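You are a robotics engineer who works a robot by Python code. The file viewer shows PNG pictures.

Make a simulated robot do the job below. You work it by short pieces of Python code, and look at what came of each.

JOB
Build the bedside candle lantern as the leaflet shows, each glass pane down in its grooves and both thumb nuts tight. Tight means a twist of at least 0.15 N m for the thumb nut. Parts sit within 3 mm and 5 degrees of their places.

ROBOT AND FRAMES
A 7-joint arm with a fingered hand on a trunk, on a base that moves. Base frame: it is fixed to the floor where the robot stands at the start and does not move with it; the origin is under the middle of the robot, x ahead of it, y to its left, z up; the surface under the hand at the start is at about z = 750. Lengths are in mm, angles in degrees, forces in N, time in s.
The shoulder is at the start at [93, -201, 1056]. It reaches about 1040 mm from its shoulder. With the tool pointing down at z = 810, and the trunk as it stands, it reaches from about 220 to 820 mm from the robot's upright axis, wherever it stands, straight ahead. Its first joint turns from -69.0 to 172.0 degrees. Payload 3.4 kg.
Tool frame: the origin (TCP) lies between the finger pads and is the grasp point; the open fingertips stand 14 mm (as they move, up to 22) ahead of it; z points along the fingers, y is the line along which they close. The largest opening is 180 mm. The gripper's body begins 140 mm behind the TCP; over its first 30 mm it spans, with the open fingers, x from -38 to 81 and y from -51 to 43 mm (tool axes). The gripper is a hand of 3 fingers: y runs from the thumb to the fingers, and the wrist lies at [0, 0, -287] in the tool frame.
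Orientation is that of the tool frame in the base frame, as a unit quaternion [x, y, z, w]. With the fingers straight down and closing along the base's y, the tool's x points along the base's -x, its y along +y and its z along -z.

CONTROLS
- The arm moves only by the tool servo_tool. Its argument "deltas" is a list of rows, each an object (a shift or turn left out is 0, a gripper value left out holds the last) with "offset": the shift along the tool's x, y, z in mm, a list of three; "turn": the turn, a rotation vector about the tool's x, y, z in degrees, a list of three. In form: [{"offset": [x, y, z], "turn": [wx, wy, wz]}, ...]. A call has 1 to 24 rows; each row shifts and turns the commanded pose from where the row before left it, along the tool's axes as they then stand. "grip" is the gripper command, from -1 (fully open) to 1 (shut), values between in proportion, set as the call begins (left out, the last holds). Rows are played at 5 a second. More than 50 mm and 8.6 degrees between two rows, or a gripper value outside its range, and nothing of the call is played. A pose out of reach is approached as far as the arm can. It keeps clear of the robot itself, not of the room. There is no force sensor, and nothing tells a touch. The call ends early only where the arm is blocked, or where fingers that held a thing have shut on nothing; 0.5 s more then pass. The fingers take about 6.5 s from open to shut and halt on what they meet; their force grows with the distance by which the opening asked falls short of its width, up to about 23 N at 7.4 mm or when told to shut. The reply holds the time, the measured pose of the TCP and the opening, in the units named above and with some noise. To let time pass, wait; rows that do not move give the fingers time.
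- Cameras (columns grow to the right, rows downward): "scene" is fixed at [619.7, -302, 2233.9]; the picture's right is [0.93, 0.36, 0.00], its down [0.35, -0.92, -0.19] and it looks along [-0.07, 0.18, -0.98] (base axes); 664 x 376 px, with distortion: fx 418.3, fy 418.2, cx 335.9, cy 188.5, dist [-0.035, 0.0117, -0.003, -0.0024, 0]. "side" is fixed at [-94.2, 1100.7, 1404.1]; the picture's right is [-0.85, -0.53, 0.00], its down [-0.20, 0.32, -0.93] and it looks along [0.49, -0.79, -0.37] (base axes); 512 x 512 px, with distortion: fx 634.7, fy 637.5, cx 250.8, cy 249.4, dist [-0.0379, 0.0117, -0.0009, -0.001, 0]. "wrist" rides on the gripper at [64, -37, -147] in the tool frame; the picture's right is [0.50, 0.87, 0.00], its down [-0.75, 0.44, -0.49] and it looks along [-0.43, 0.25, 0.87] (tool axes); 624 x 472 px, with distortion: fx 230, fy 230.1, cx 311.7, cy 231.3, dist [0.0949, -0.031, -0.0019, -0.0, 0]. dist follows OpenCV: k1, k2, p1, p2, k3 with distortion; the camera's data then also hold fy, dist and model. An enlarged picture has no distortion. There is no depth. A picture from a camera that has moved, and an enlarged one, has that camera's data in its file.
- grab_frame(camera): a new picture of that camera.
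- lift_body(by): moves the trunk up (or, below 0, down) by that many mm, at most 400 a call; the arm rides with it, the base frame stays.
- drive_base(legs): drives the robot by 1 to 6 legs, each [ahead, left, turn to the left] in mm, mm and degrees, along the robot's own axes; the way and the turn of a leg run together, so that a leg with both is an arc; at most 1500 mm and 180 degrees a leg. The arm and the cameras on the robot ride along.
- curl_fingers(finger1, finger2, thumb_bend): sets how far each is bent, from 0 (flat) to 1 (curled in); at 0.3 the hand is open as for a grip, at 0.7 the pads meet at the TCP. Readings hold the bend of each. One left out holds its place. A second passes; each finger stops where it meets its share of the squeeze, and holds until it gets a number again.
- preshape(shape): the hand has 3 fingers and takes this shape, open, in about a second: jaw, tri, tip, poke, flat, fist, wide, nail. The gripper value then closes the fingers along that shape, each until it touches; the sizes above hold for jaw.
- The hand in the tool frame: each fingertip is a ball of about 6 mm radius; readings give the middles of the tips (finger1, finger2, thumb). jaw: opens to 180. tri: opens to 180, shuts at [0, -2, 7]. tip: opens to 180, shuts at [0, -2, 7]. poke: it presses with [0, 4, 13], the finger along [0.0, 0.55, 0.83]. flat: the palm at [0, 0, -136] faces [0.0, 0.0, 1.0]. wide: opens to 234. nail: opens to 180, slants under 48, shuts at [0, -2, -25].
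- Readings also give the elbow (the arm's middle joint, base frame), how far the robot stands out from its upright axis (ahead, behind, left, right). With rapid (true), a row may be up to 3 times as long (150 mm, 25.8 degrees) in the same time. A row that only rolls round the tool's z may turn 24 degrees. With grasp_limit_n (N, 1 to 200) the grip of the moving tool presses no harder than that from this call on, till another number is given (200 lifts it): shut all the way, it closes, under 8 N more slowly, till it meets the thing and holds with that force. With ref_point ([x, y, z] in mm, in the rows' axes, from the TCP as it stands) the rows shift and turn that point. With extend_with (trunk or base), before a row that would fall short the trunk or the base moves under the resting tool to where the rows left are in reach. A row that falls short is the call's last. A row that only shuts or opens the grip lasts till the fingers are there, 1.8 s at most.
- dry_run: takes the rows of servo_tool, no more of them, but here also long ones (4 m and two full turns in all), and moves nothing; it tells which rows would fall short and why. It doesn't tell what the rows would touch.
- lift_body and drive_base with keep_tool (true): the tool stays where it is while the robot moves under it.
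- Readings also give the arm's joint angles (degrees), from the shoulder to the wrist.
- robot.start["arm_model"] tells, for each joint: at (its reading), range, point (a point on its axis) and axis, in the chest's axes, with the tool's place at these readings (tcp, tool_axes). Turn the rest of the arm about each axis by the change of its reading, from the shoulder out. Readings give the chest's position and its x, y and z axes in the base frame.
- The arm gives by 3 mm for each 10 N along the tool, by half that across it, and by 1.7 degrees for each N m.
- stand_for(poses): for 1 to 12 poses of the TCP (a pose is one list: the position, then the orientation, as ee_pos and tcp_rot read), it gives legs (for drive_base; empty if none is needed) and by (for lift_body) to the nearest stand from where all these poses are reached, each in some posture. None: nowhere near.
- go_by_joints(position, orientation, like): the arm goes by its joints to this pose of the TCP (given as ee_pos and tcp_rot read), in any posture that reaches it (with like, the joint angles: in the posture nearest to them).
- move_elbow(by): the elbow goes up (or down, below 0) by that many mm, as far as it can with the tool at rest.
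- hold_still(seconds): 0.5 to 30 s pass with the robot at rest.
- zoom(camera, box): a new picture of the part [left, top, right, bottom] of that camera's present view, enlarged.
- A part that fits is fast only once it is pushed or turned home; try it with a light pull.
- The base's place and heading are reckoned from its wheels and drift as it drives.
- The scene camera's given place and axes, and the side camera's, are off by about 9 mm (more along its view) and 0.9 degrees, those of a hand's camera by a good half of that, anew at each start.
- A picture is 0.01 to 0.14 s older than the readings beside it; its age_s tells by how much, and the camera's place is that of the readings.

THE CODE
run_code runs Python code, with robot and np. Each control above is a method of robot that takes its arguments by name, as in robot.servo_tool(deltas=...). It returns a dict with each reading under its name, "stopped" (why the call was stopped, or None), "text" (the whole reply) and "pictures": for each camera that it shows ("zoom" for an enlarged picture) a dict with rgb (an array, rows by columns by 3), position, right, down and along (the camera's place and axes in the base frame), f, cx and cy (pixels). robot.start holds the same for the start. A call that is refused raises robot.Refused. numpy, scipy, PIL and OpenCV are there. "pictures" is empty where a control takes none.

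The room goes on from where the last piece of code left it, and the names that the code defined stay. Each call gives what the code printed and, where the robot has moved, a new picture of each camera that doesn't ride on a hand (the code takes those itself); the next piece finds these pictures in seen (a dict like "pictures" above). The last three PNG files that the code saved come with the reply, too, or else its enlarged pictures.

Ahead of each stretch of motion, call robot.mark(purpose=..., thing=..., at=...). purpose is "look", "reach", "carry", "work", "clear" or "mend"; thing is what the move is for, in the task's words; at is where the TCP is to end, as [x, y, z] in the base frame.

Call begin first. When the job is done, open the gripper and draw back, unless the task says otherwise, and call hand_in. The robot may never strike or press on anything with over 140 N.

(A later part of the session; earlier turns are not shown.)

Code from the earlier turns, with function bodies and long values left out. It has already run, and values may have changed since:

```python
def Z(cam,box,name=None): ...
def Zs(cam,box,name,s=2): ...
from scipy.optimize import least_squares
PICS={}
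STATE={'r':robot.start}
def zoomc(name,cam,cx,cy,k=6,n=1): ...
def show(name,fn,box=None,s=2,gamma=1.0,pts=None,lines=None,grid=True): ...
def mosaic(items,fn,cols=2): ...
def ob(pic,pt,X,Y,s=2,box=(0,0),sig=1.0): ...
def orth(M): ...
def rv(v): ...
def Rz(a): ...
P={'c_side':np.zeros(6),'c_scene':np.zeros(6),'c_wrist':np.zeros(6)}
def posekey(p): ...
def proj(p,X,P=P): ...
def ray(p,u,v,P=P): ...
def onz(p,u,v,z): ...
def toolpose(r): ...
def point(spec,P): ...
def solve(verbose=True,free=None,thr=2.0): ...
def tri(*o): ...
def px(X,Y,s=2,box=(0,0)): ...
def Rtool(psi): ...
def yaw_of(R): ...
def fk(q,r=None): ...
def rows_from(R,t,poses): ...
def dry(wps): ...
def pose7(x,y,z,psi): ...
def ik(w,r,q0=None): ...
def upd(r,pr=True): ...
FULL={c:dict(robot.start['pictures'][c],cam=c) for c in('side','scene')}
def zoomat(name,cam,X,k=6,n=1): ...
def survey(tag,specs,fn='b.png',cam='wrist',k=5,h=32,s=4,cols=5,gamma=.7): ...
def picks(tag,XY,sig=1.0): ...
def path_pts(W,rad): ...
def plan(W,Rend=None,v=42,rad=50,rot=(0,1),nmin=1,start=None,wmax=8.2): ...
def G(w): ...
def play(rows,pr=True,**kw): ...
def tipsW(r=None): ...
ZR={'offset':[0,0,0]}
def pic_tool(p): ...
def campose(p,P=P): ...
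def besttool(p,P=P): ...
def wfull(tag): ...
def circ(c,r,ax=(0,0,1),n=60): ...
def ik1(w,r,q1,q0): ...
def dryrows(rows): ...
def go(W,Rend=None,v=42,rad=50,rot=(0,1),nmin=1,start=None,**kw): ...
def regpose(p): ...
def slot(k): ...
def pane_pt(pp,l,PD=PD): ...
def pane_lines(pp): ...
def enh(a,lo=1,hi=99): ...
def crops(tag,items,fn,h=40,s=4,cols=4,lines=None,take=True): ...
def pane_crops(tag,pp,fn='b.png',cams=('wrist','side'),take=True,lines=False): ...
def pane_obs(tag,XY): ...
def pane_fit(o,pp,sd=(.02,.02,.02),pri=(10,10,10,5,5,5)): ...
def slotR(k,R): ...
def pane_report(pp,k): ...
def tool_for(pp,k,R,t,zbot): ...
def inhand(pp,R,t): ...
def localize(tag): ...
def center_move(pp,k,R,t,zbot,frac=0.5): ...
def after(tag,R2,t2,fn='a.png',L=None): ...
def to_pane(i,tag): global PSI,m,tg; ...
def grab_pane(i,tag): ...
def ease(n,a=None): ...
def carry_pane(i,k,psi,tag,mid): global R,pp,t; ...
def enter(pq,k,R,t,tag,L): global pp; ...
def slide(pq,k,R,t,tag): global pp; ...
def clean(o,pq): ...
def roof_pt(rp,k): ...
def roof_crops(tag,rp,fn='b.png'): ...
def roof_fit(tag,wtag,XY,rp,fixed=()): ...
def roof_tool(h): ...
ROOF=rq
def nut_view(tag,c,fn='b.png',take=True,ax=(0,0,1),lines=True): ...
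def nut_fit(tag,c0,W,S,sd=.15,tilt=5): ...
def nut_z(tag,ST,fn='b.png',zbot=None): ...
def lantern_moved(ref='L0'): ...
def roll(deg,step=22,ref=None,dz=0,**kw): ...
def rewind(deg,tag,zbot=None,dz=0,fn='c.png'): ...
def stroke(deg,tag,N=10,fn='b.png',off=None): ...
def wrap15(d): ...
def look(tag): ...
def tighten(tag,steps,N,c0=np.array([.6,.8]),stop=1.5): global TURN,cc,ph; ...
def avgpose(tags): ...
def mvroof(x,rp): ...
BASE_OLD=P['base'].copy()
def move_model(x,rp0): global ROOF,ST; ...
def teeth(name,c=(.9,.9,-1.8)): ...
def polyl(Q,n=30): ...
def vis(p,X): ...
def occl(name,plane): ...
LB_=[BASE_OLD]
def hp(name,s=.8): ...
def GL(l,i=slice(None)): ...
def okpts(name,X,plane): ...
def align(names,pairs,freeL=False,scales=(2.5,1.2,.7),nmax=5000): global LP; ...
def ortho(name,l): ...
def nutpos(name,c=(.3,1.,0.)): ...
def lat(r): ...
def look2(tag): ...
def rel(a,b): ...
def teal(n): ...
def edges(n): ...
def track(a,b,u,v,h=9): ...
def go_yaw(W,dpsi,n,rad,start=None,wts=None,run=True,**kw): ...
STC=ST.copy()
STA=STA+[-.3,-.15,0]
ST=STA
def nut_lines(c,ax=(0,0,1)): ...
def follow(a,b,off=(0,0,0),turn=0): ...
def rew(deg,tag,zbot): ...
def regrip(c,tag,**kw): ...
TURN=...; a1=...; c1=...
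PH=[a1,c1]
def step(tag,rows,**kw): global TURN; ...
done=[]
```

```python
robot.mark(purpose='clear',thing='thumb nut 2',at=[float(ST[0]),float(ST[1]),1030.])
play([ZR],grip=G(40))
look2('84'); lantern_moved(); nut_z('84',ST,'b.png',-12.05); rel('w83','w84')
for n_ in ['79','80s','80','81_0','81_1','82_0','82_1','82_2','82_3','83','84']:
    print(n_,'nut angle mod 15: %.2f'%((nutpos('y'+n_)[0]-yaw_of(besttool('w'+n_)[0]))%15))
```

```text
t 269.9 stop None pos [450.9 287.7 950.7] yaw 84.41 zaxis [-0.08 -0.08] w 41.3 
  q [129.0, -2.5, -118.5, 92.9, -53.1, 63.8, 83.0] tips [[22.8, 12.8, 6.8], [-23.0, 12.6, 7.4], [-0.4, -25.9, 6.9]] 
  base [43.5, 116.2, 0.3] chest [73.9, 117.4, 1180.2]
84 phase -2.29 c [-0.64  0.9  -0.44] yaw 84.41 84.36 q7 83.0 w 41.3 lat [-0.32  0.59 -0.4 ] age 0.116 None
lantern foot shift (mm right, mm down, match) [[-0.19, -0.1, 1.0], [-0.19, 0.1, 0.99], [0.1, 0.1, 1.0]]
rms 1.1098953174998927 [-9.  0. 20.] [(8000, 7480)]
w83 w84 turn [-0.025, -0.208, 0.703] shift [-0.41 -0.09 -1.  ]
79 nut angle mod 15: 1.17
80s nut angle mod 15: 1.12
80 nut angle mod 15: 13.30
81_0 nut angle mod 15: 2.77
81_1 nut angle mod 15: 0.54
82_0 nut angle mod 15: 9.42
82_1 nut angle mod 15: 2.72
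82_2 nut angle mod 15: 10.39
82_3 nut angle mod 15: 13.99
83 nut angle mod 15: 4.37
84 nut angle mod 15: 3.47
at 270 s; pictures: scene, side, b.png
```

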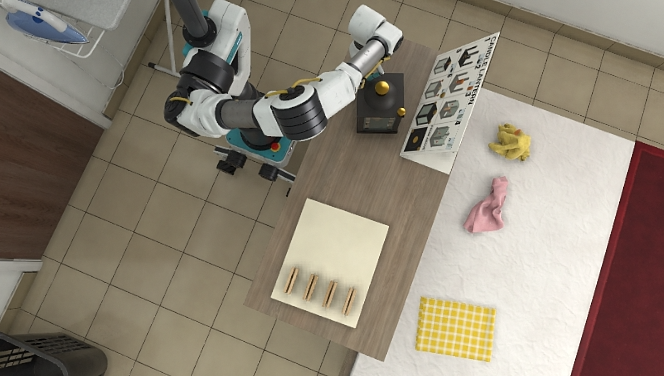

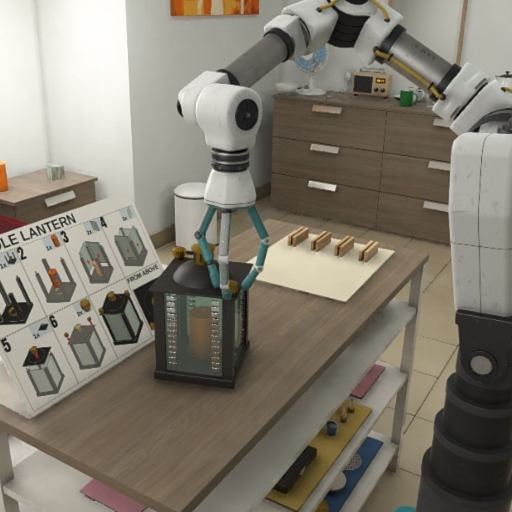

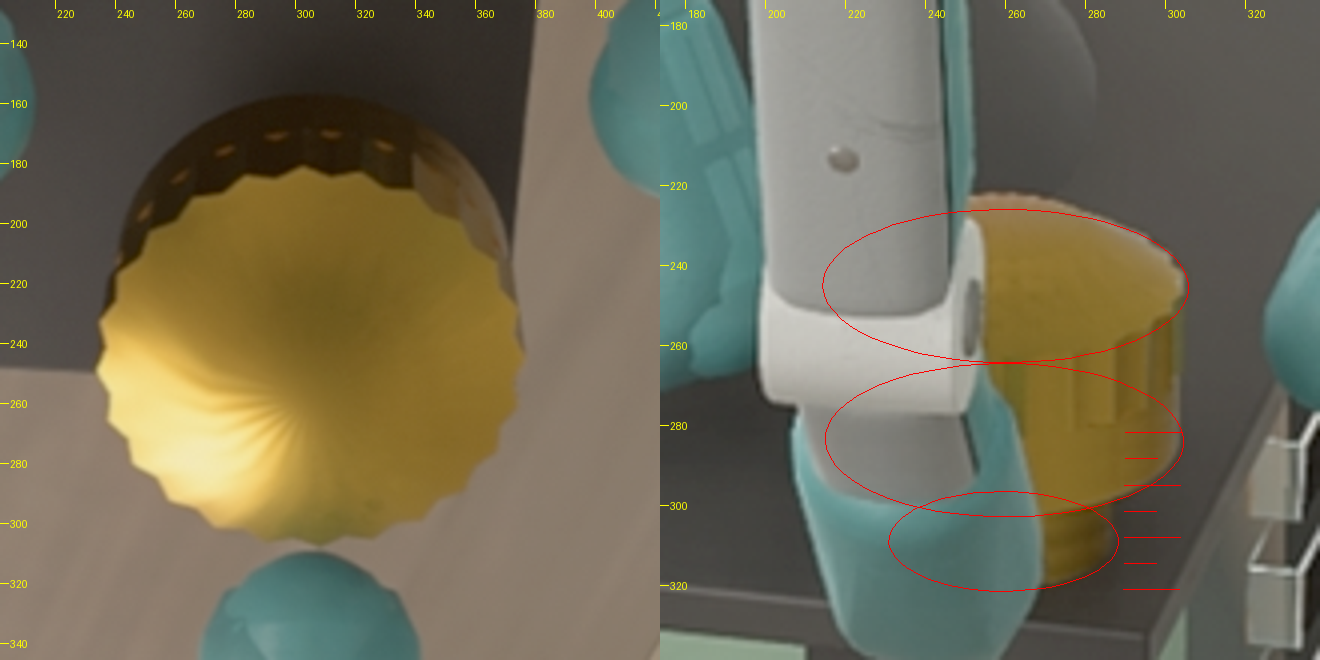

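```python
R=Rtool(84.38); cA=nutpos('y84')[1]; NA=STA+[0,0,7.55]; NC=STC+[0,0,7.55]; t=NA-R@cA; ST=STC
tg=NC-R@np.array([-.3,1.0,.8])
robot.mark(purpose='reach',thing='thumb nut 1',at=[float(x) for x in tg])
go([np.r_[t[:2],1034],np.r_[tg[:2],1034],tg],R,v=36,rad=32,start=(R,t))
a,c=look2('85'); nut_z('85',ST,'b.png',-12.05); lantern_moved()
```

```text
12 rows to [617.19 213.19 954.92]
t 272.7 stop None pos [617.5 212.  953.1] yaw 84.49 zaxis [-0.25 -0.07] w 41.3 
  q [120.9, 4.8, -122.5, 72.6, -54.8, 72.7, 60.1] tips [[22.8, 12.8, 6.8], [-23.0, 12.6, 7.4], [-0.4, -25.9, 6.9]] 
  base [43.6, 116.2, 0.3] chest [75.4, 116.5, 1179.5]
85 phase -1.37 c [-1.58 -0.17 -0.01] yaw 84.49 84.36 q7 60.1 w 41.3 lat [-0.32  0.59 -0.4 ] age 0.113 None
lantern foot shift (mm right, mm down, match) [[-0.19, -0.1, 1.0], [-0.19, 0.1, 0.99], [0.1, 0.1, 1.0]]
at 273 s; pictures: scene, side, b.png
```

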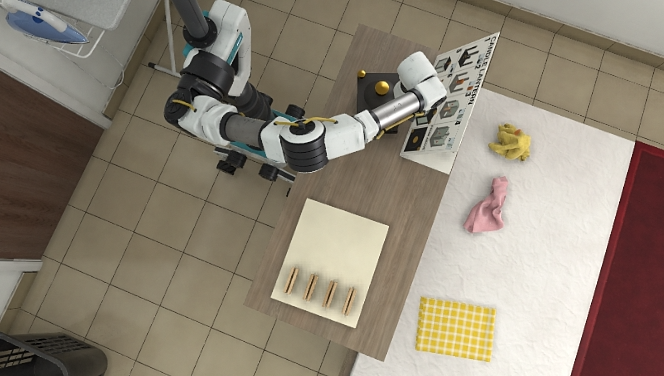

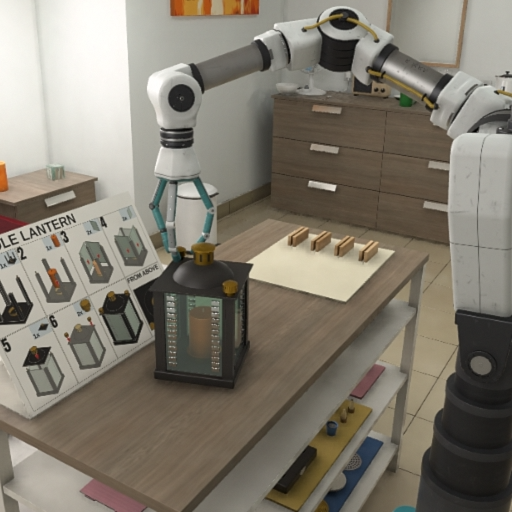

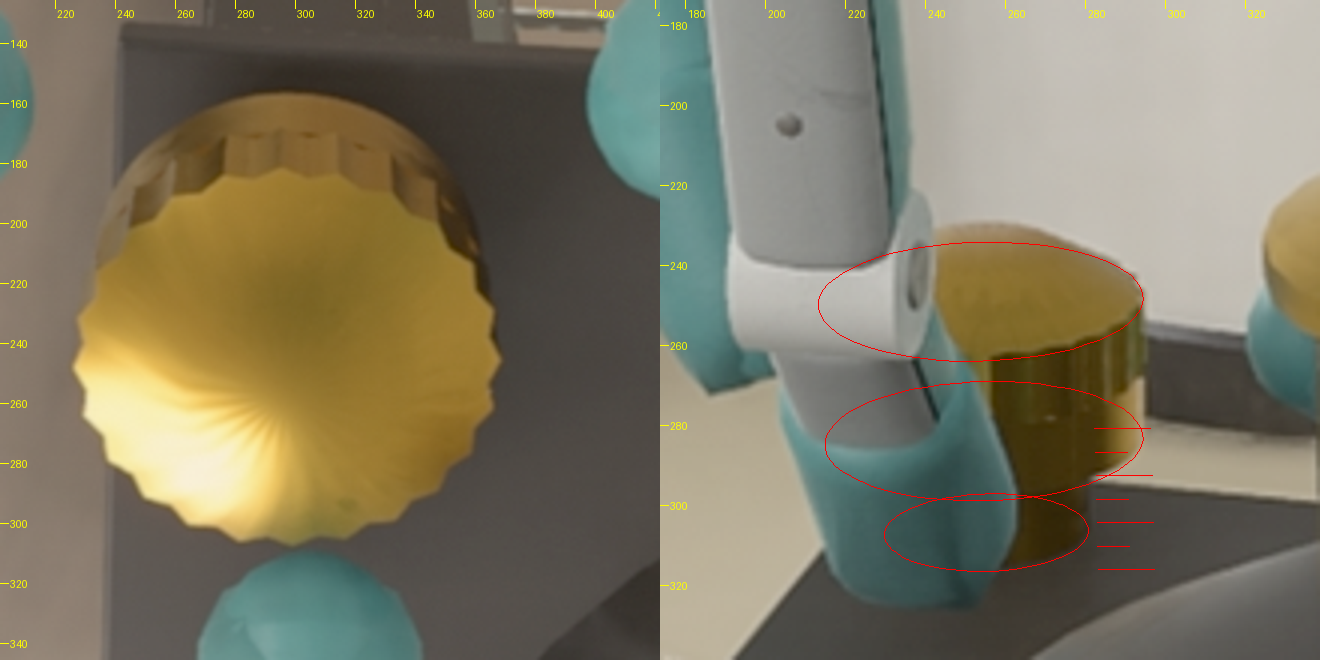

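```python
zoomat('L0','side',np.r_[P['base'][:2],780],5,4)
robot.mark(purpose='work',thing='thumb nut 1',at=[float(x) for x in tg])
play([{'offset':[-1.3,-1.15,0]}]+[ZR]*11,grip=G(14),grasp_limit_n=200)
PH[:]=look2('86'); mv=lantern_moved(); print(edges('y86')); zoomat('z86','side',ST+[0,0,4],6,4); done=['86']
if np.abs(mv[:,:2]).max()<.6 and STATE['r']['grip_width']>18.5 and np.linalg.norm(PH[1][:2]-[-.5,1.1])<2:
    step('87',[{'turn':[0,0,5.]}]*2); done.append('87')
mosaic([('y'+n_,dict(box=[182,106,442,366],s=1.6,gamma=.7)) for n_ in done]+[('z'+n_,dict(box=[156,156,364,364],s=2,gamma=.7)) for n_ in done],'b.png',4)
```

```text
t 275.2 stop None pos [618.  214.4 950.7] yaw 84.16 zaxis [-0.25 -0.07] w 22.6 
  q [120.6, 4.5, -122.5, 72.0, -54.7, 72.7, 60.0] tips [[12.4, 8.7, 6.8], [-11.5, 8.2, 6.2], [0.6, -13.9, 6.1]] 
  base [43.5, 116.2, 0.3] chest [75.6, 116.7, 1179.4]
86 phase -1.57 c [ 0.53  1.01 -1.64] yaw 84.16 84.22 q7 60.0 w 22.6 lat [ 1.33 -1.35  0.6 ] age 0.119 None
lantern foot shift (mm right, mm down, match) [[0.0, 0.0, 1.0], [0.0, 0.0, 1.0], [0.0, 0.0, 1.0]]
[array([147.5, 237.2]), array([145.8, 232.8]), array([268.5, 348.6])]
87 phase 4.37 c [ 1.46  0.46 -1.61] yaw 74.56 74.49 q7 69.5 w 22.0 lat [-1.86 -2.92  0.7 ] age 0.121 None
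lantern foot shift (mm right, mm down, match) [[0.0, 0.0, 1.0], [0.0, 0.0, 0.99], [0.0, 0.0, 1.0]]
    hand 9.73 lag 9.06 nut 0.67 [array([147. , 235.9]), array([128.4, 217.7]), array([278.5, 358.7])] [[15.5, 6.8, 6.0], [-10.1, 9.2, 6.1], [0.7, -14.8, 5.3]]
at 276 s; pictures: scene, side, b.png
```

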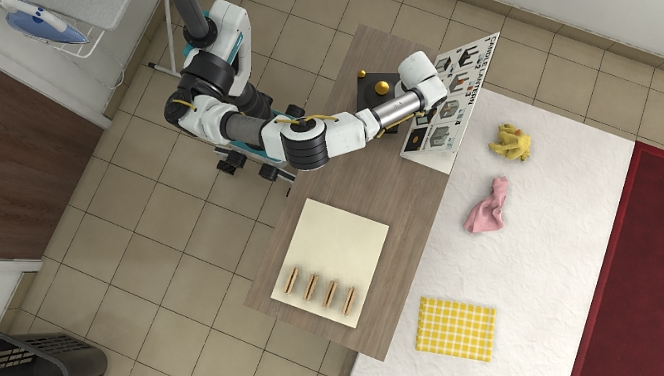

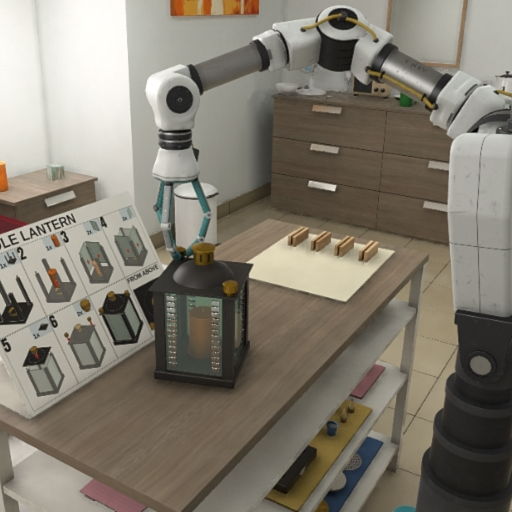

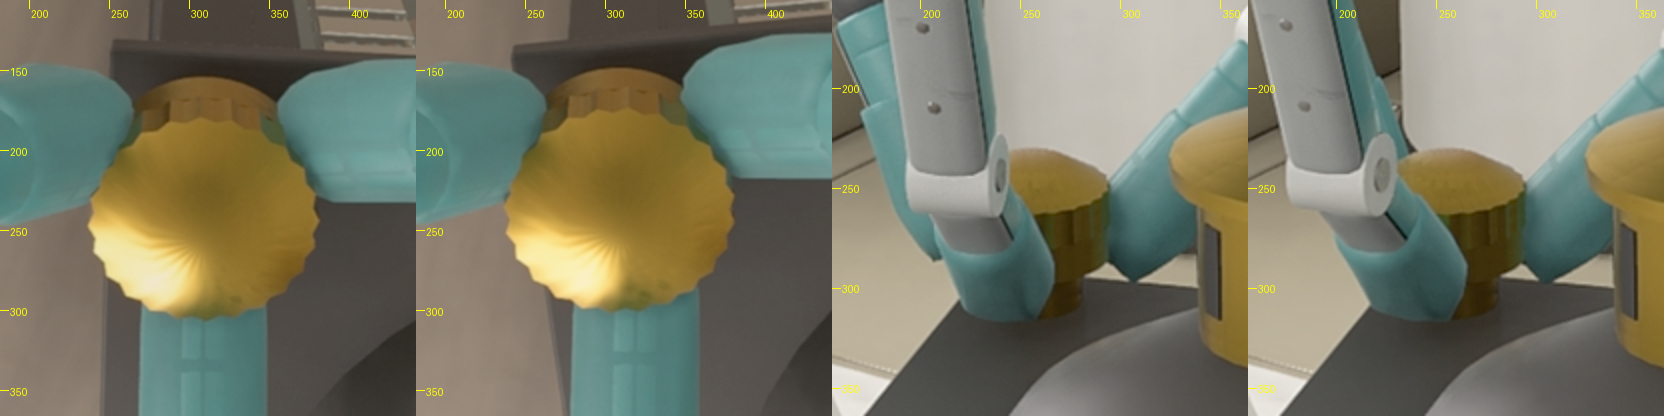

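```python
d,bad=step('88',[{'turn':[0,0,3.]}]*2)
rel('w86','w87'); rel('w87','w88')
done=['86','87','88']
mosaic([('y'+n_,dict(box=[182,106,442,366],s=1.6,gamma=.7)) for n_ in done]+[('z'+n_,dict(box=[156,156,364,364],s=2,gamma=.7)) for n_ in done],'b.png',3)
```

```text
88 phase -1.94 c [ 2.02  0.19 -1.46] yaw 68.49 68.44 q7 75.1 w 22.0 lat [-2.19 -3.64  0.7 ] age 0.107 None
lantern foot shift (mm right, mm down, match) [[0.0, 0.0, 1.0], [0.0, 0.0, 0.99], [0.0, 0.0, 1.0]]
    hand 6.05 lag 6.30 nut -0.25 [array([146.7, 235.1]), array([120.3, 211.4]), array([282.3, 361.7])] [[15.3, 6.3, 5.6], [-9.0, 9.4, 6.4], [0.7, -14.8, 5.3]]
rms 0.5919601104815233 [-9.  0. 20.] [(8000, 8000)]
w86 w87 turn [0.063, 0.009, 9.156] shift [-1.07  0.21  0.03]
rms 0.6191847764193507 [-9.  0. 20.] [(8000, 8000)]
w87 w88 turn [-0.06, 0.208, 6.505] shift [-0.7   0.04 -0.02]
at 277 s; pictures: scene, side, b.png
```

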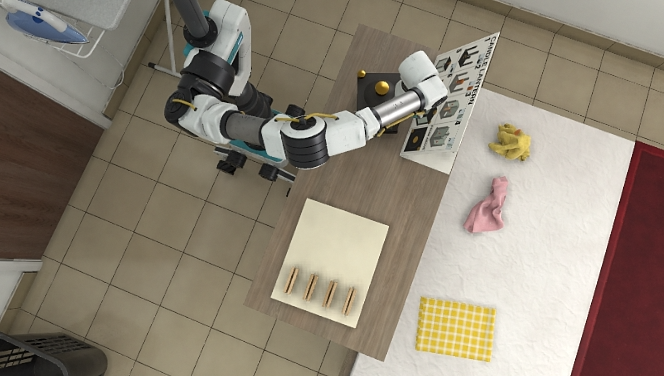

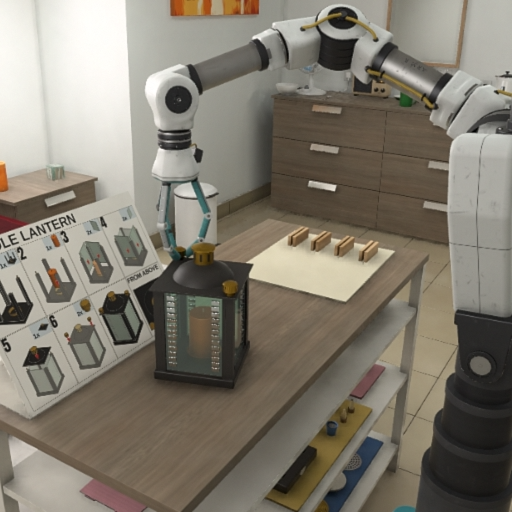

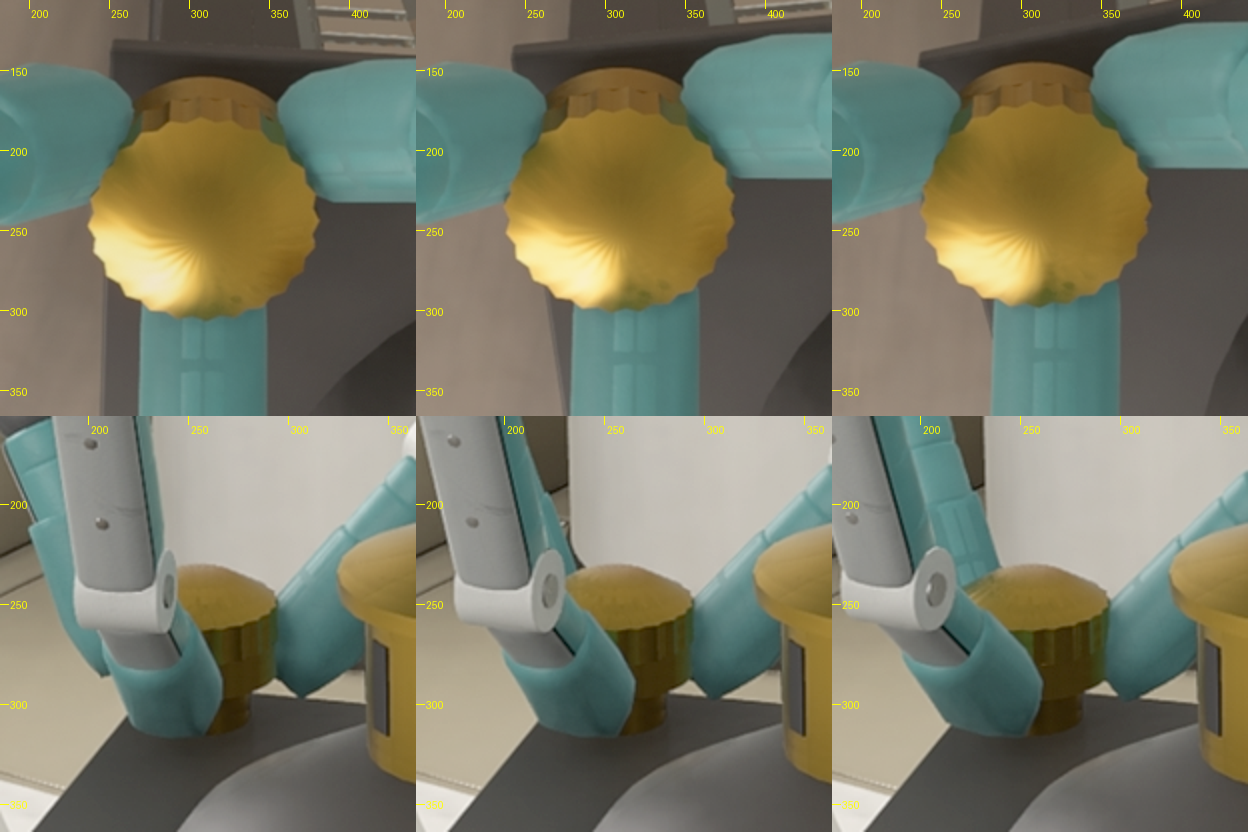

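```python
upd(robot.hold_still(seconds=.5)); PH[:]=look2('89'); print(edges('y89')); lantern_moved()
rel('w88','w89'); rel('w86','w89'); rel('w85','w86')
for a_,b_ in [('80','81_0'),('81_0','81_1'),('81_1','82_0'),('82_0','82_1'),('82_1','82_2'),('82_2','82_3'),('82_3','83'),('83','84')]:
    rel('w'+a_,'w'+b_); print('   readings %.2f'%((yaw_of(pic_tool(PICS['w'+a_])[0])+yaw_of(toolpose(PICS['w'+a_]['state'])[0])-yaw_of(pic_tool(PICS['w'+b_])[0])-yaw_of(toolpose(PICS['w'+b_]['state'])[0]))/2),PICS['w'+b_]['state']['time'])
```

```text
t 277.6 stop None pos [617.9 216.3 951.7] yaw 68.65 zaxis [-0.35 -0.1 ] w 21.9 
  q [121.7, 4.1, -124.2, 72.4, -52.9, 71.5, 75.1] tips [[15.3, 6.3, 5.6], [-9.0, 9.4, 6.4], [0.7, -14.8, 5.3]] 
  base [43.5, 116.2, 0.3] chest [75.9, 116.9, 1179.4]
89 phase -1.91 c [ 1.82  0.22 -1.31] yaw 68.65 68.48 q7 75.1 w 21.9 lat [-2.19 -3.64  0.7 ] age 0.118 None
[array([146.7, 235. ]), array([123.1, 213.7]), array([280.4, 359.5])]
lantern foot shift (mm right, mm down, match) [[0.0, 0.0, 1.0], [0.0, 0.0, 0.99], [0.0, 0.0, 1.0]]
rms 0.5732198621307389 [-9.  0. 20.] [(8000, 8000)]
w88 w89 turn [0.043, -0.338, 0.103] shift [ 0.11  0.02 -0.04]
rms 0.7245760515974212 [-9.  0. 20.] [(8000, 8000)]
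w86 w89 turn [0.06, -0.114, 15.77] shift [-1.7   0.11 -0.04]
rms 0.9310780560385508 [-9.  0. 20.] [(8000, 8000)]
w85 w86 turn [-0.089, -0.042, 0.118] shift [-2.23 -1.12  2.17]
rms 0.4557798935255296 [-9.  0. 20.] [(8000, 0)]
w80 w81_0 turn [-0.303, -0.09, 10.679] shift [1.7  0.01 0.77]
   readings 10.69 262.1
rms 0.4607411132938609 [-9.  0. 20.] [(8000, 0)]
w81_0 w81_1 turn [-0.396, -0.38, 10.732] shift [ 2.03  0.14 -0.02]
   readings 10.92 263.0
rms 0.4639980553700476 [-9.  0. 20.] [(8000, 0)]
w81_1 w82_0 turn [0.056, -0.066, 10.065] shift [ 0.82 -0.1  -0.21]
   readings 9.70 264.2
rms 0.5125717216768607 [-9.  0. 20.] [(7784, 488)]
w82_0 w82_1 turn [-0.082, -0.297, 9.333] shift [ 1.19 -0.61 -0.5 ]
   readings 9.78 265.0
rms 1.3843325126732815 [-9.  0. 20.] [(5769, 2255)]
w82_1 w82_2 turn [-0.673, -0.031, 10.149] shift [-0.45 -1.78 -0.21]
   readings 10.00 266.1
rms 2.2187345464125428 [-9.  0. 20.] [(5248, 3484)]
w82_2 w82_3 turn [-0.268, 0.341, 10.236] shift [-0.42 -0.93 -1.1 ]
   readings 10.20 266.9
rms 2.751459115807629 [-9.  0. 20.] [(3424, 4696)]
w82_3 w83 turn [-2.554, 0.456, 18.276] shift [ -2.83  -3.93 -13.99]
   readings 17.62 267.8
rms 1.2315503095713232 [-9.  0. 20.] [(8000, 8000)]
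w83 w84 turn [-0.026, -0.205, 0.69] shift [-0.3  -0.07 -1.05]
   readings 0.57 269.9
at 278 s; pictures: scene, side, 2527_zoom.png, 2528_zoom.png, 2529_zoom.png
```

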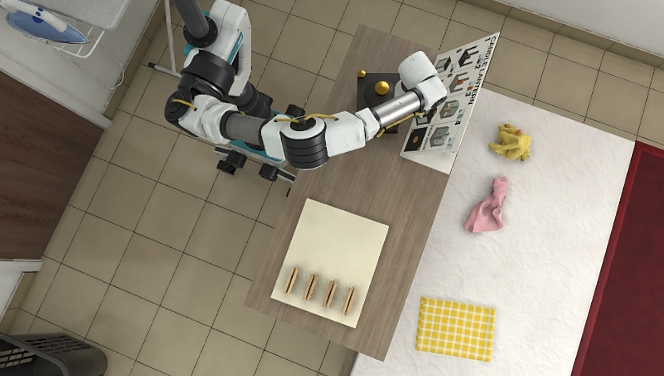

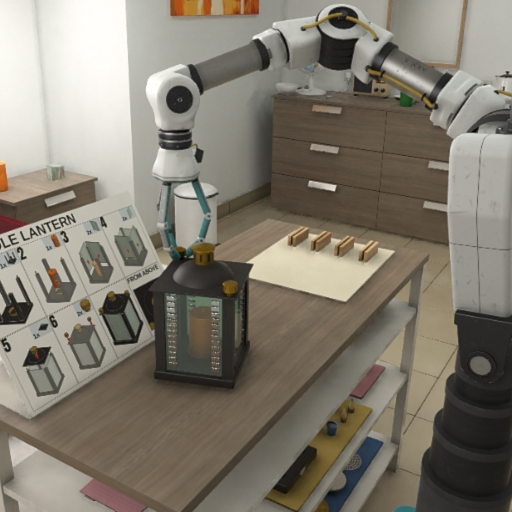

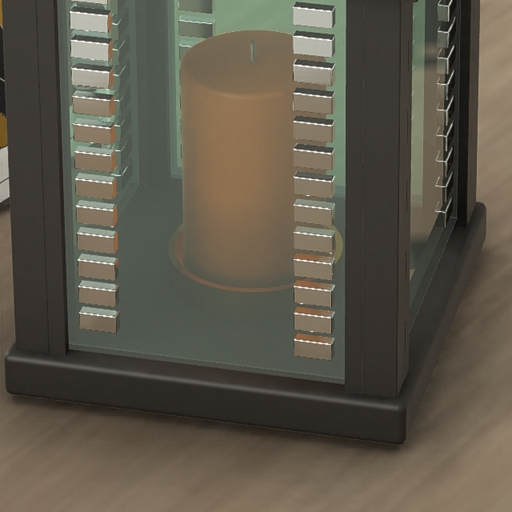

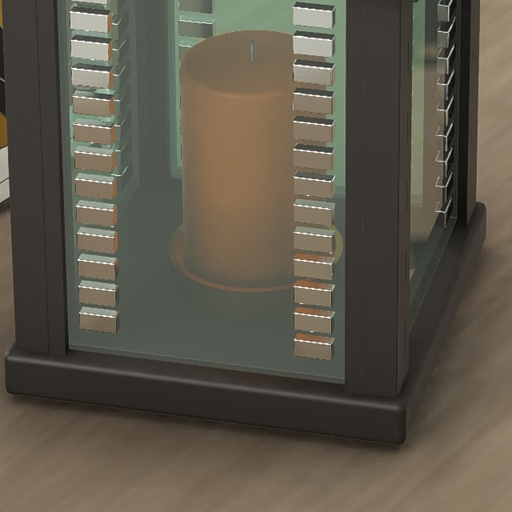

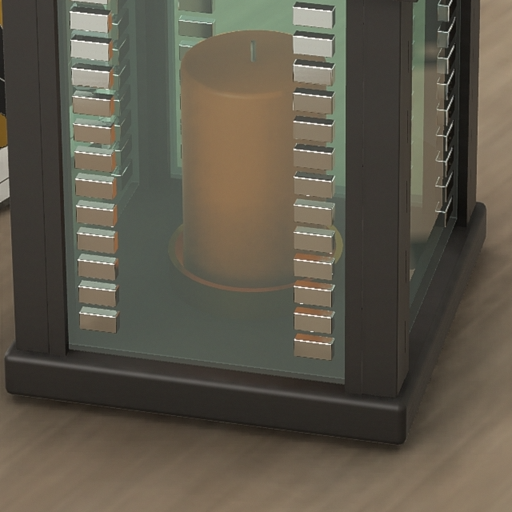

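```python
d,bad=step('90',[{'turn':[0,0,5.5]}]*2+[ZR])
rel('w89','w90')
done=['89','90']; zoomat('z89','side',ST+[0,0,4],6,4)
mosaic([('y'+n_,dict(box=[182,106,442,366],s=1.6,gamma=.7)) for n_ in done]+[('z90',dict(box=[156,156,364,364],s=2,gamma=.7))],'b.png',3)
```

```text
STOPPED time: 279.4
ee_pos: [621.8, 208.2, 959.8]
tcp_rot: [-0.475, 0.88, -0.004, 0.004]
grip_width: 12.1
shape: jaw
bend: [0.67, 0.71, 0.68]
fingertips: [[12.1, 6.4, 6.2], [-9.3, -6.3, 4.8], [0.4, -7.2, 4.4]]
joint angles: [123.6, 3.4, -126.7, 72.3, -50.7, 70.6, 85.7]
elbow: [438.4, -78.9, 1349.6]
joints allow a turn about the tool's z of: [100.0, -260.0]
trunk travel left (down, up): [-287.0, 256.0]
robot x, y, heading: [43.5, 116.0, 0.3]
stands out: [680.0, 283.0, 271.0, 286.0]
chest position: [72.9, 112.3, 1180.2]
chest axes: [[0.9962, -0.0011, -0.0874], [0.0015, 1.0, 0.0044], [0.0874, -0.0045, 0.9962]]
stopped in row 3: the held thing left the tool; the commanded pose is now the measured one
90 phase 3.67 c [2.28 2.99 0.05] yaw 56.72 56.74 q7 85.7 w 12.1 lat [-0.51 10.11  0.4 ] age 0.116 stopped in row 3: the held thing left the tool; the commanded pose is now the measured one
lantern foot shift (mm right, mm down, match) [[-1.24, -5.32, 0.52], [1.42, -5.32, 0.64], [1.24, 5.32, 0.65]]
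    hand 11.74 lag 9.41 nut 2.33 [array([189.2, 197.8, 199.8]), array([141.6, 231.3]), array([280.7])] [[12.1, 6.4, 6.2], [-9.3, -6.3, 4.8], [0.4, -7.2, 4.4]]
rms 0.7949557392428482 [-9.  0. 20.] [(8000, 8000)]
w89 w90 turn [0.85, 0.036, 11.863] shift [ 5.1  -4.95 -7.52]
at 279 s; pictures: scene, side, b.png
```

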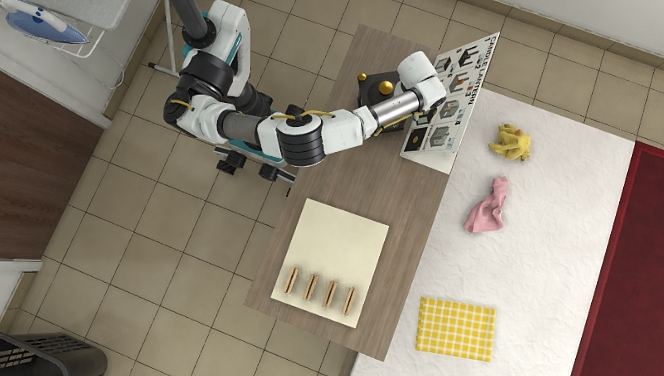

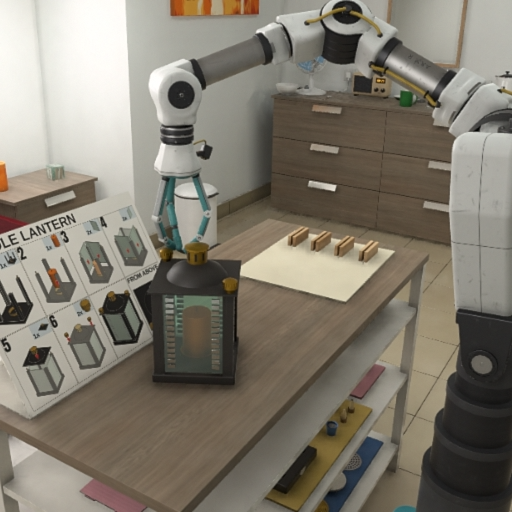

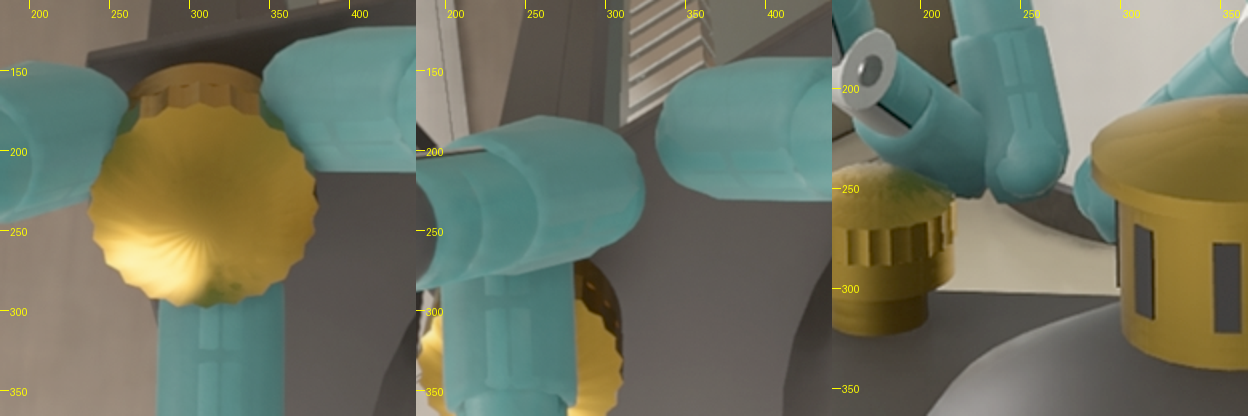

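```python
zoomat('s91','side',np.r_[P['base'][:2]+[8,8],880],2.7,4); show('s91','a.png',gamma=.7)
show('w90','b.png',gamma=.7)
zoomat('t91','scene',np.r_[P['base'][:2]+[20,0],860],4.2,3); show('t91','c.png',gamma=.7)
```

```text
at 279 s; pictures: a.png, b.png, c.png
```

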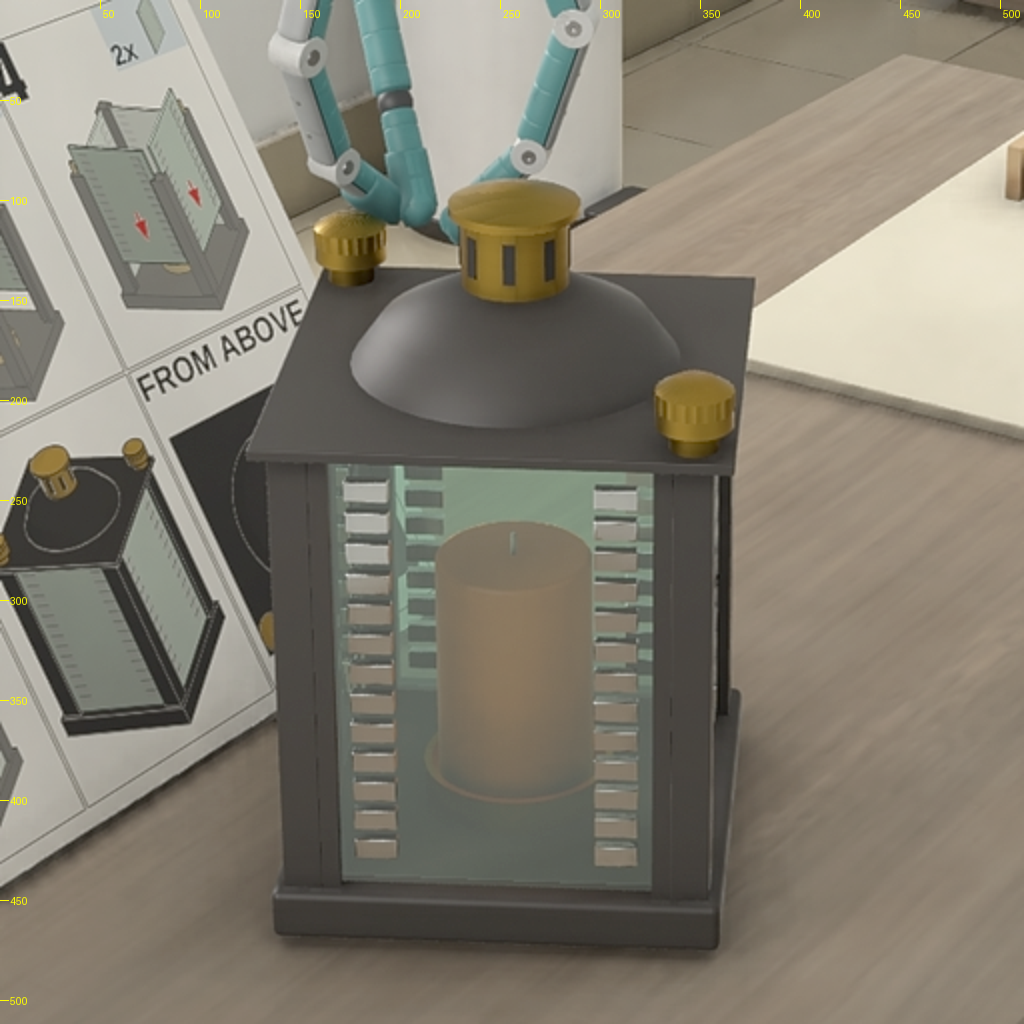

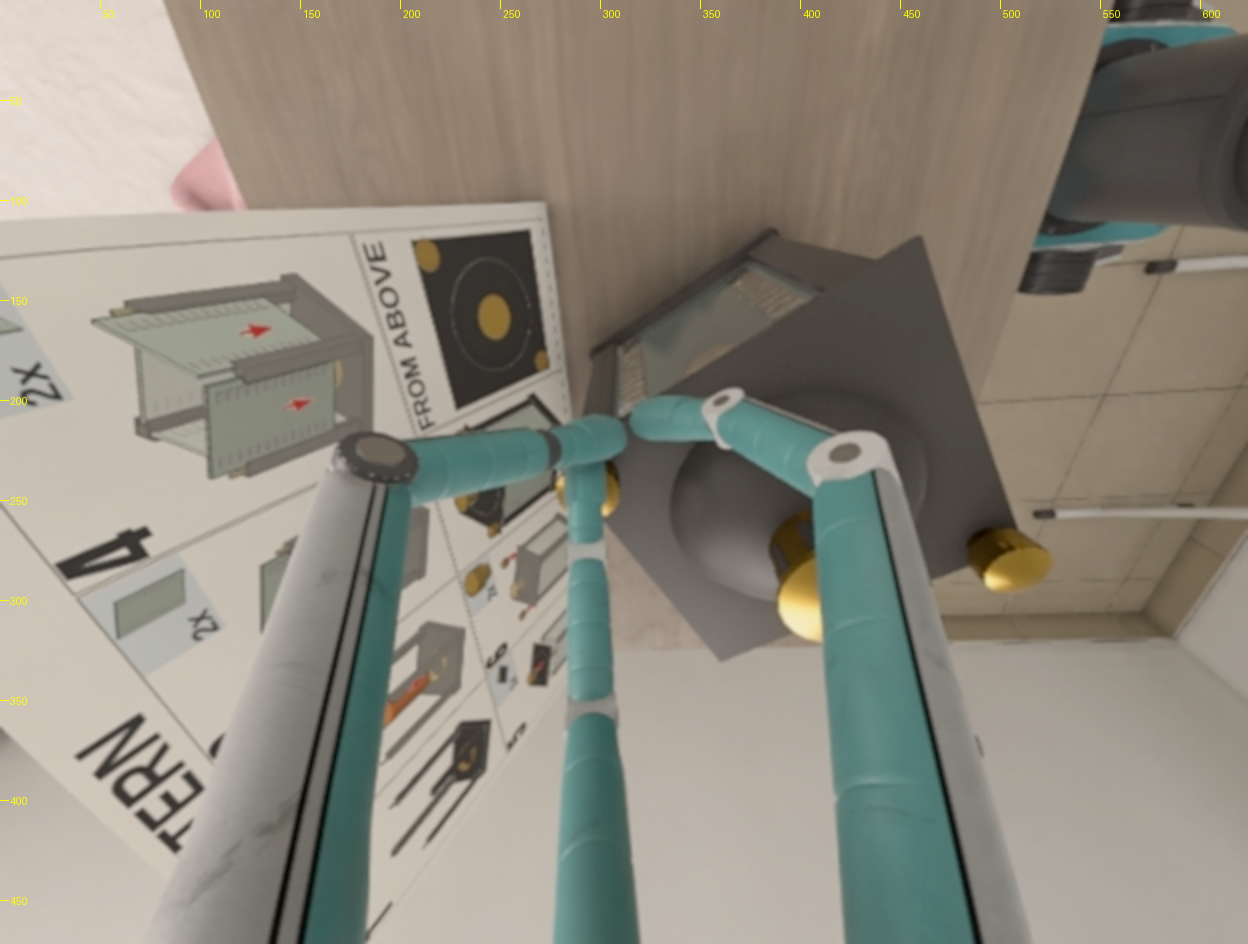

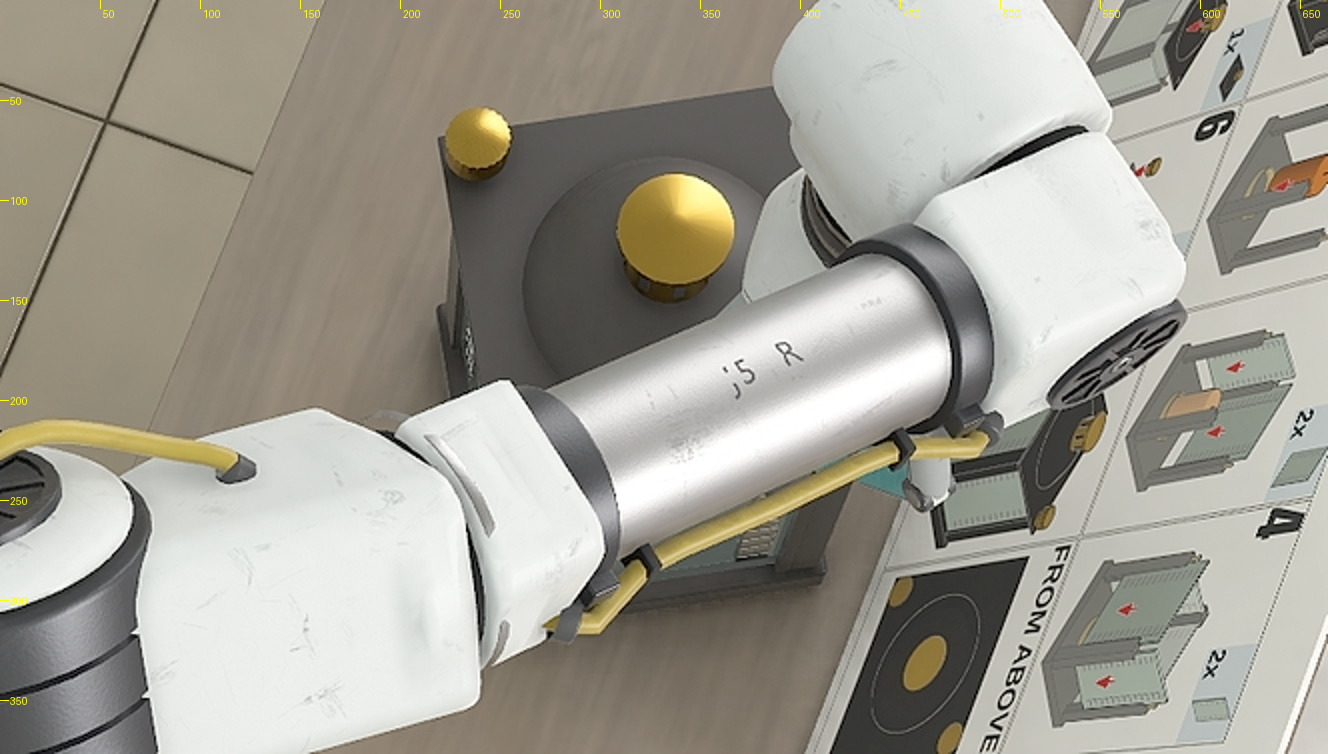

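```python
o=[('s91','R3',px(247,453)),('s91','R2',px(735,468)),('s91','R1',px(756,278)),('t91','R2',px(438,138))]
s=least_squares(lambda x:np.concatenate([proj(n_,roof_pt(mvroof(x,ROOF),k))-uv for n_,k,uv in o]),[5,8,6.]); print(s.x,s.fun)
BASE_MID=P['base'].copy(); ST=STC.copy(); move_model(s.x,ROOF); STC2=ST.copy(); LB_[0]=P['base']; print(P['base'],P['base']-BASE_OLD,ST)
survey('w90',['Q1','Q3'],fn='c.png',h=40,cols=4)
zoomat('z91','side',ST+[0,0,8],6,4); show('z91','b.png',gamma=.7,lines=[proj('z91',l) for l in nut_lines(ST+[0,0,7.55])])
crops('q91',[('side',k,roof_pt(ROOF,k)) for k in('R1','R2','R3')]+[('scene','R2',roof_pt(ROOF,'R2'))],'a.png',h=30,s=5)
R,t=besttool('w90'); print(t,R.T@(ST+[0,0,7.55]-t))
```

```text
[10.38  5.44  9.43] [ 0.11 -0.84  0.18 -1.12 -0.43  0.   -0.36 -1.11]
[543.76 256.08  30.36] [15.76 15.03 15.99] [631.43 233.18 946.57]
[620.5  209.96 958.81] [-25.41   3.73   4.63]
at 279 s; pictures: c.png, b.png, a.png
```

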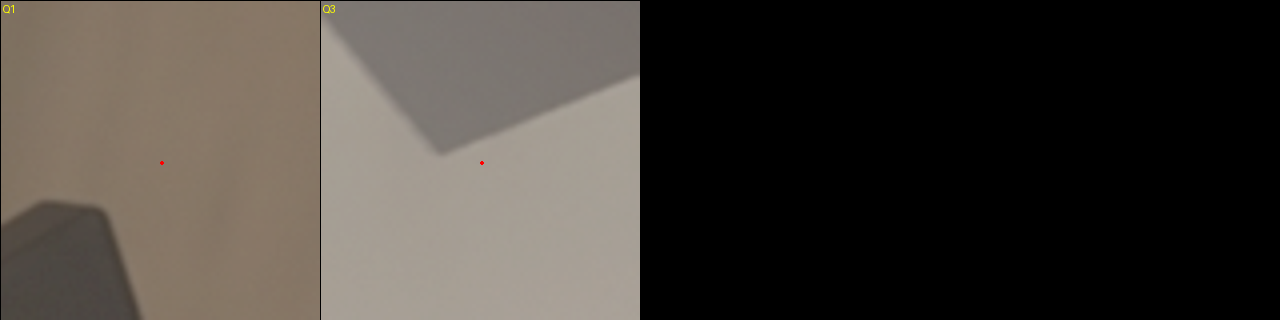

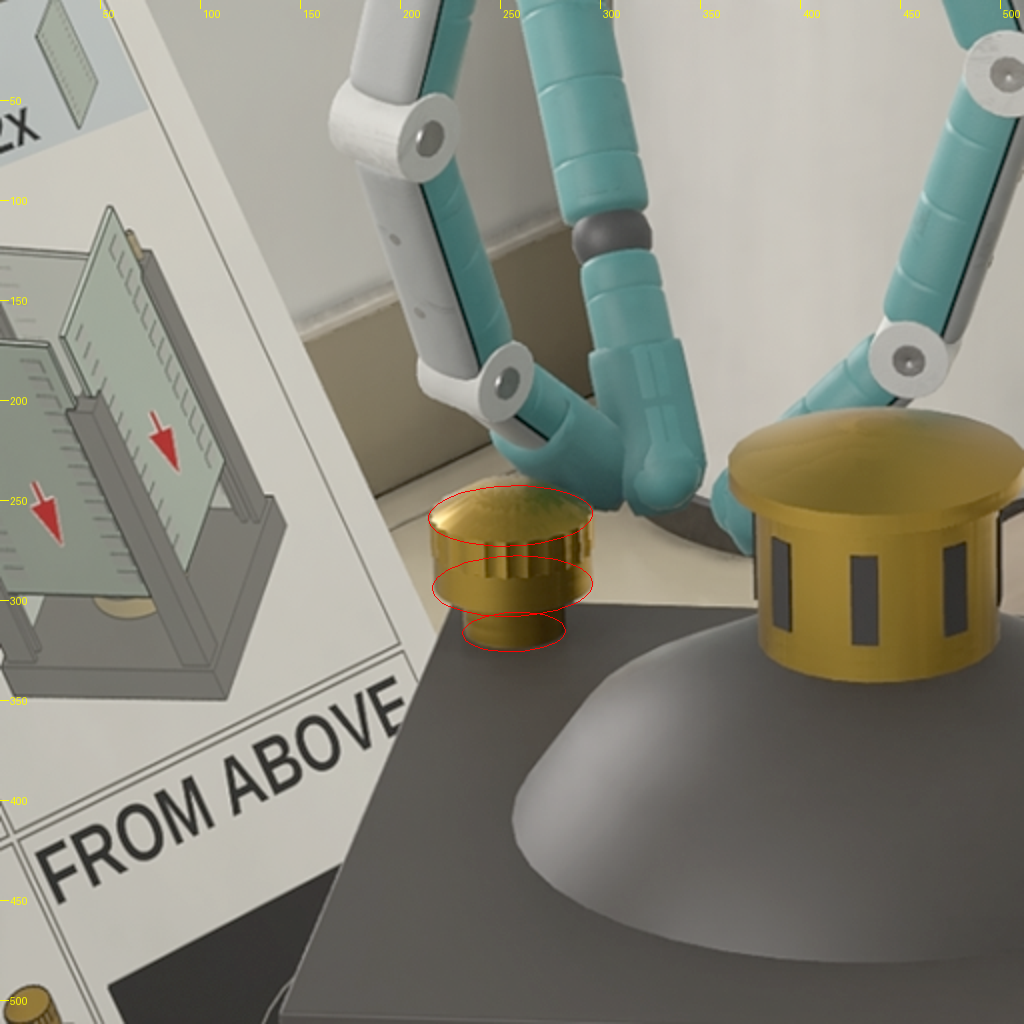

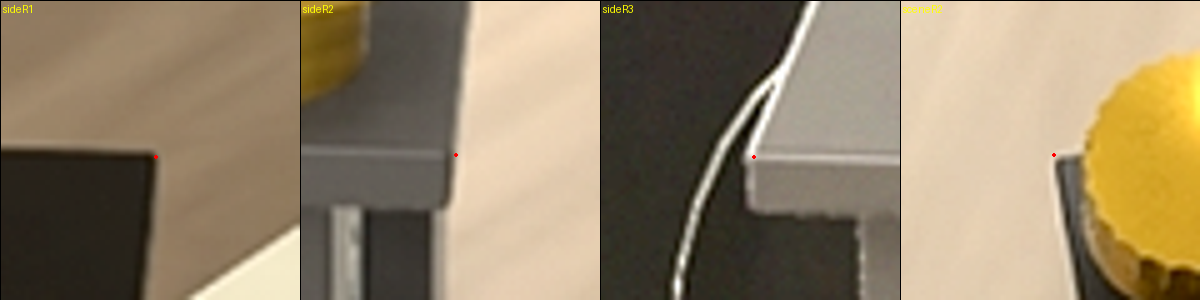

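```python
picks('w90',[(106,211),(441,156)]); R,t=localize('w90'); print(t,R.T@(ST+[0,0,7.55]-t))
zoomat('L0','side',np.r_[P['base'][:2],780],5,4)
robot.mark(purpose='mend',thing='thumb nut 1',at=[float(ST[0]),float(ST[1]-5),1000.])
go([t+[0,0,24]],R,v=16,start=(R,t))
go([np.r_[ST[:2]-[2,5],1003.]],57,v=12,nmin=7,start=(R,t+[0,0,24]),grip=G(48))
lantern_moved(); wfull('w92'); survey('w92',['Q1','Q2','Q3','Q4'],fn='a.png',h=40,cols=4)
NC=ST+[0,0,7.55]; nut_view('92',NC); show('w92','c.png',gamma=.7)
```

```text
loc [-2.38 -0.36 -0.97 -0.04  0.02  0.03] res [-0.   0.1  0.2 -0.2]
[619.15 208.86 959.89] [-27.05   3.12   5.82]
2 rows to [619.15 208.86 983.89]
t 280.4 stop None pos [619.4 213.6 980.5] yaw 57.08 zaxis [ 0.16 -0.3 ] w 14.3 
  q [125.0, 3.7, -125.6, 72.0, -49.7, 72.7, 85.1] tips [[12.1, 6.4, 6.2], [-11.6, 7.5, 7.6], [0.8, -13.2, 6.8]] 
  base [43.5, 116.2, 0.3] chest [75.6, 116.6, 1179.2]
7 rows to [ 629.43  228.18 1003.  ]
t 282.4 stop None pos [ 628.5  233.3 1000.3] yaw 57.07 zaxis [-0.67  0.03] w 48.1 
  q [124.4, 0.6, -124.5, 65.4, -47.6, 76.4, 82.9] tips [[26.1, 15.3, 6.9], [-25.8, 15.5, 7.6], [-0.5, -31.2, 7.3]] 
  base [43.5, 116.2, 0.3] chest [75.6, 116.5, 1179.2]
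lantern foot shift (mm right, mm down, match) [[0.0, 0.0, 1.0], [0.0, 0.0, 1.0], [0.0, 0.0, 1.0]]
reading - picture [-1.73 -0.74 -0.66 -0.12  0.08  0.03]
at 282 s; pictures: scene, side, a.png, b.png, c.png
```

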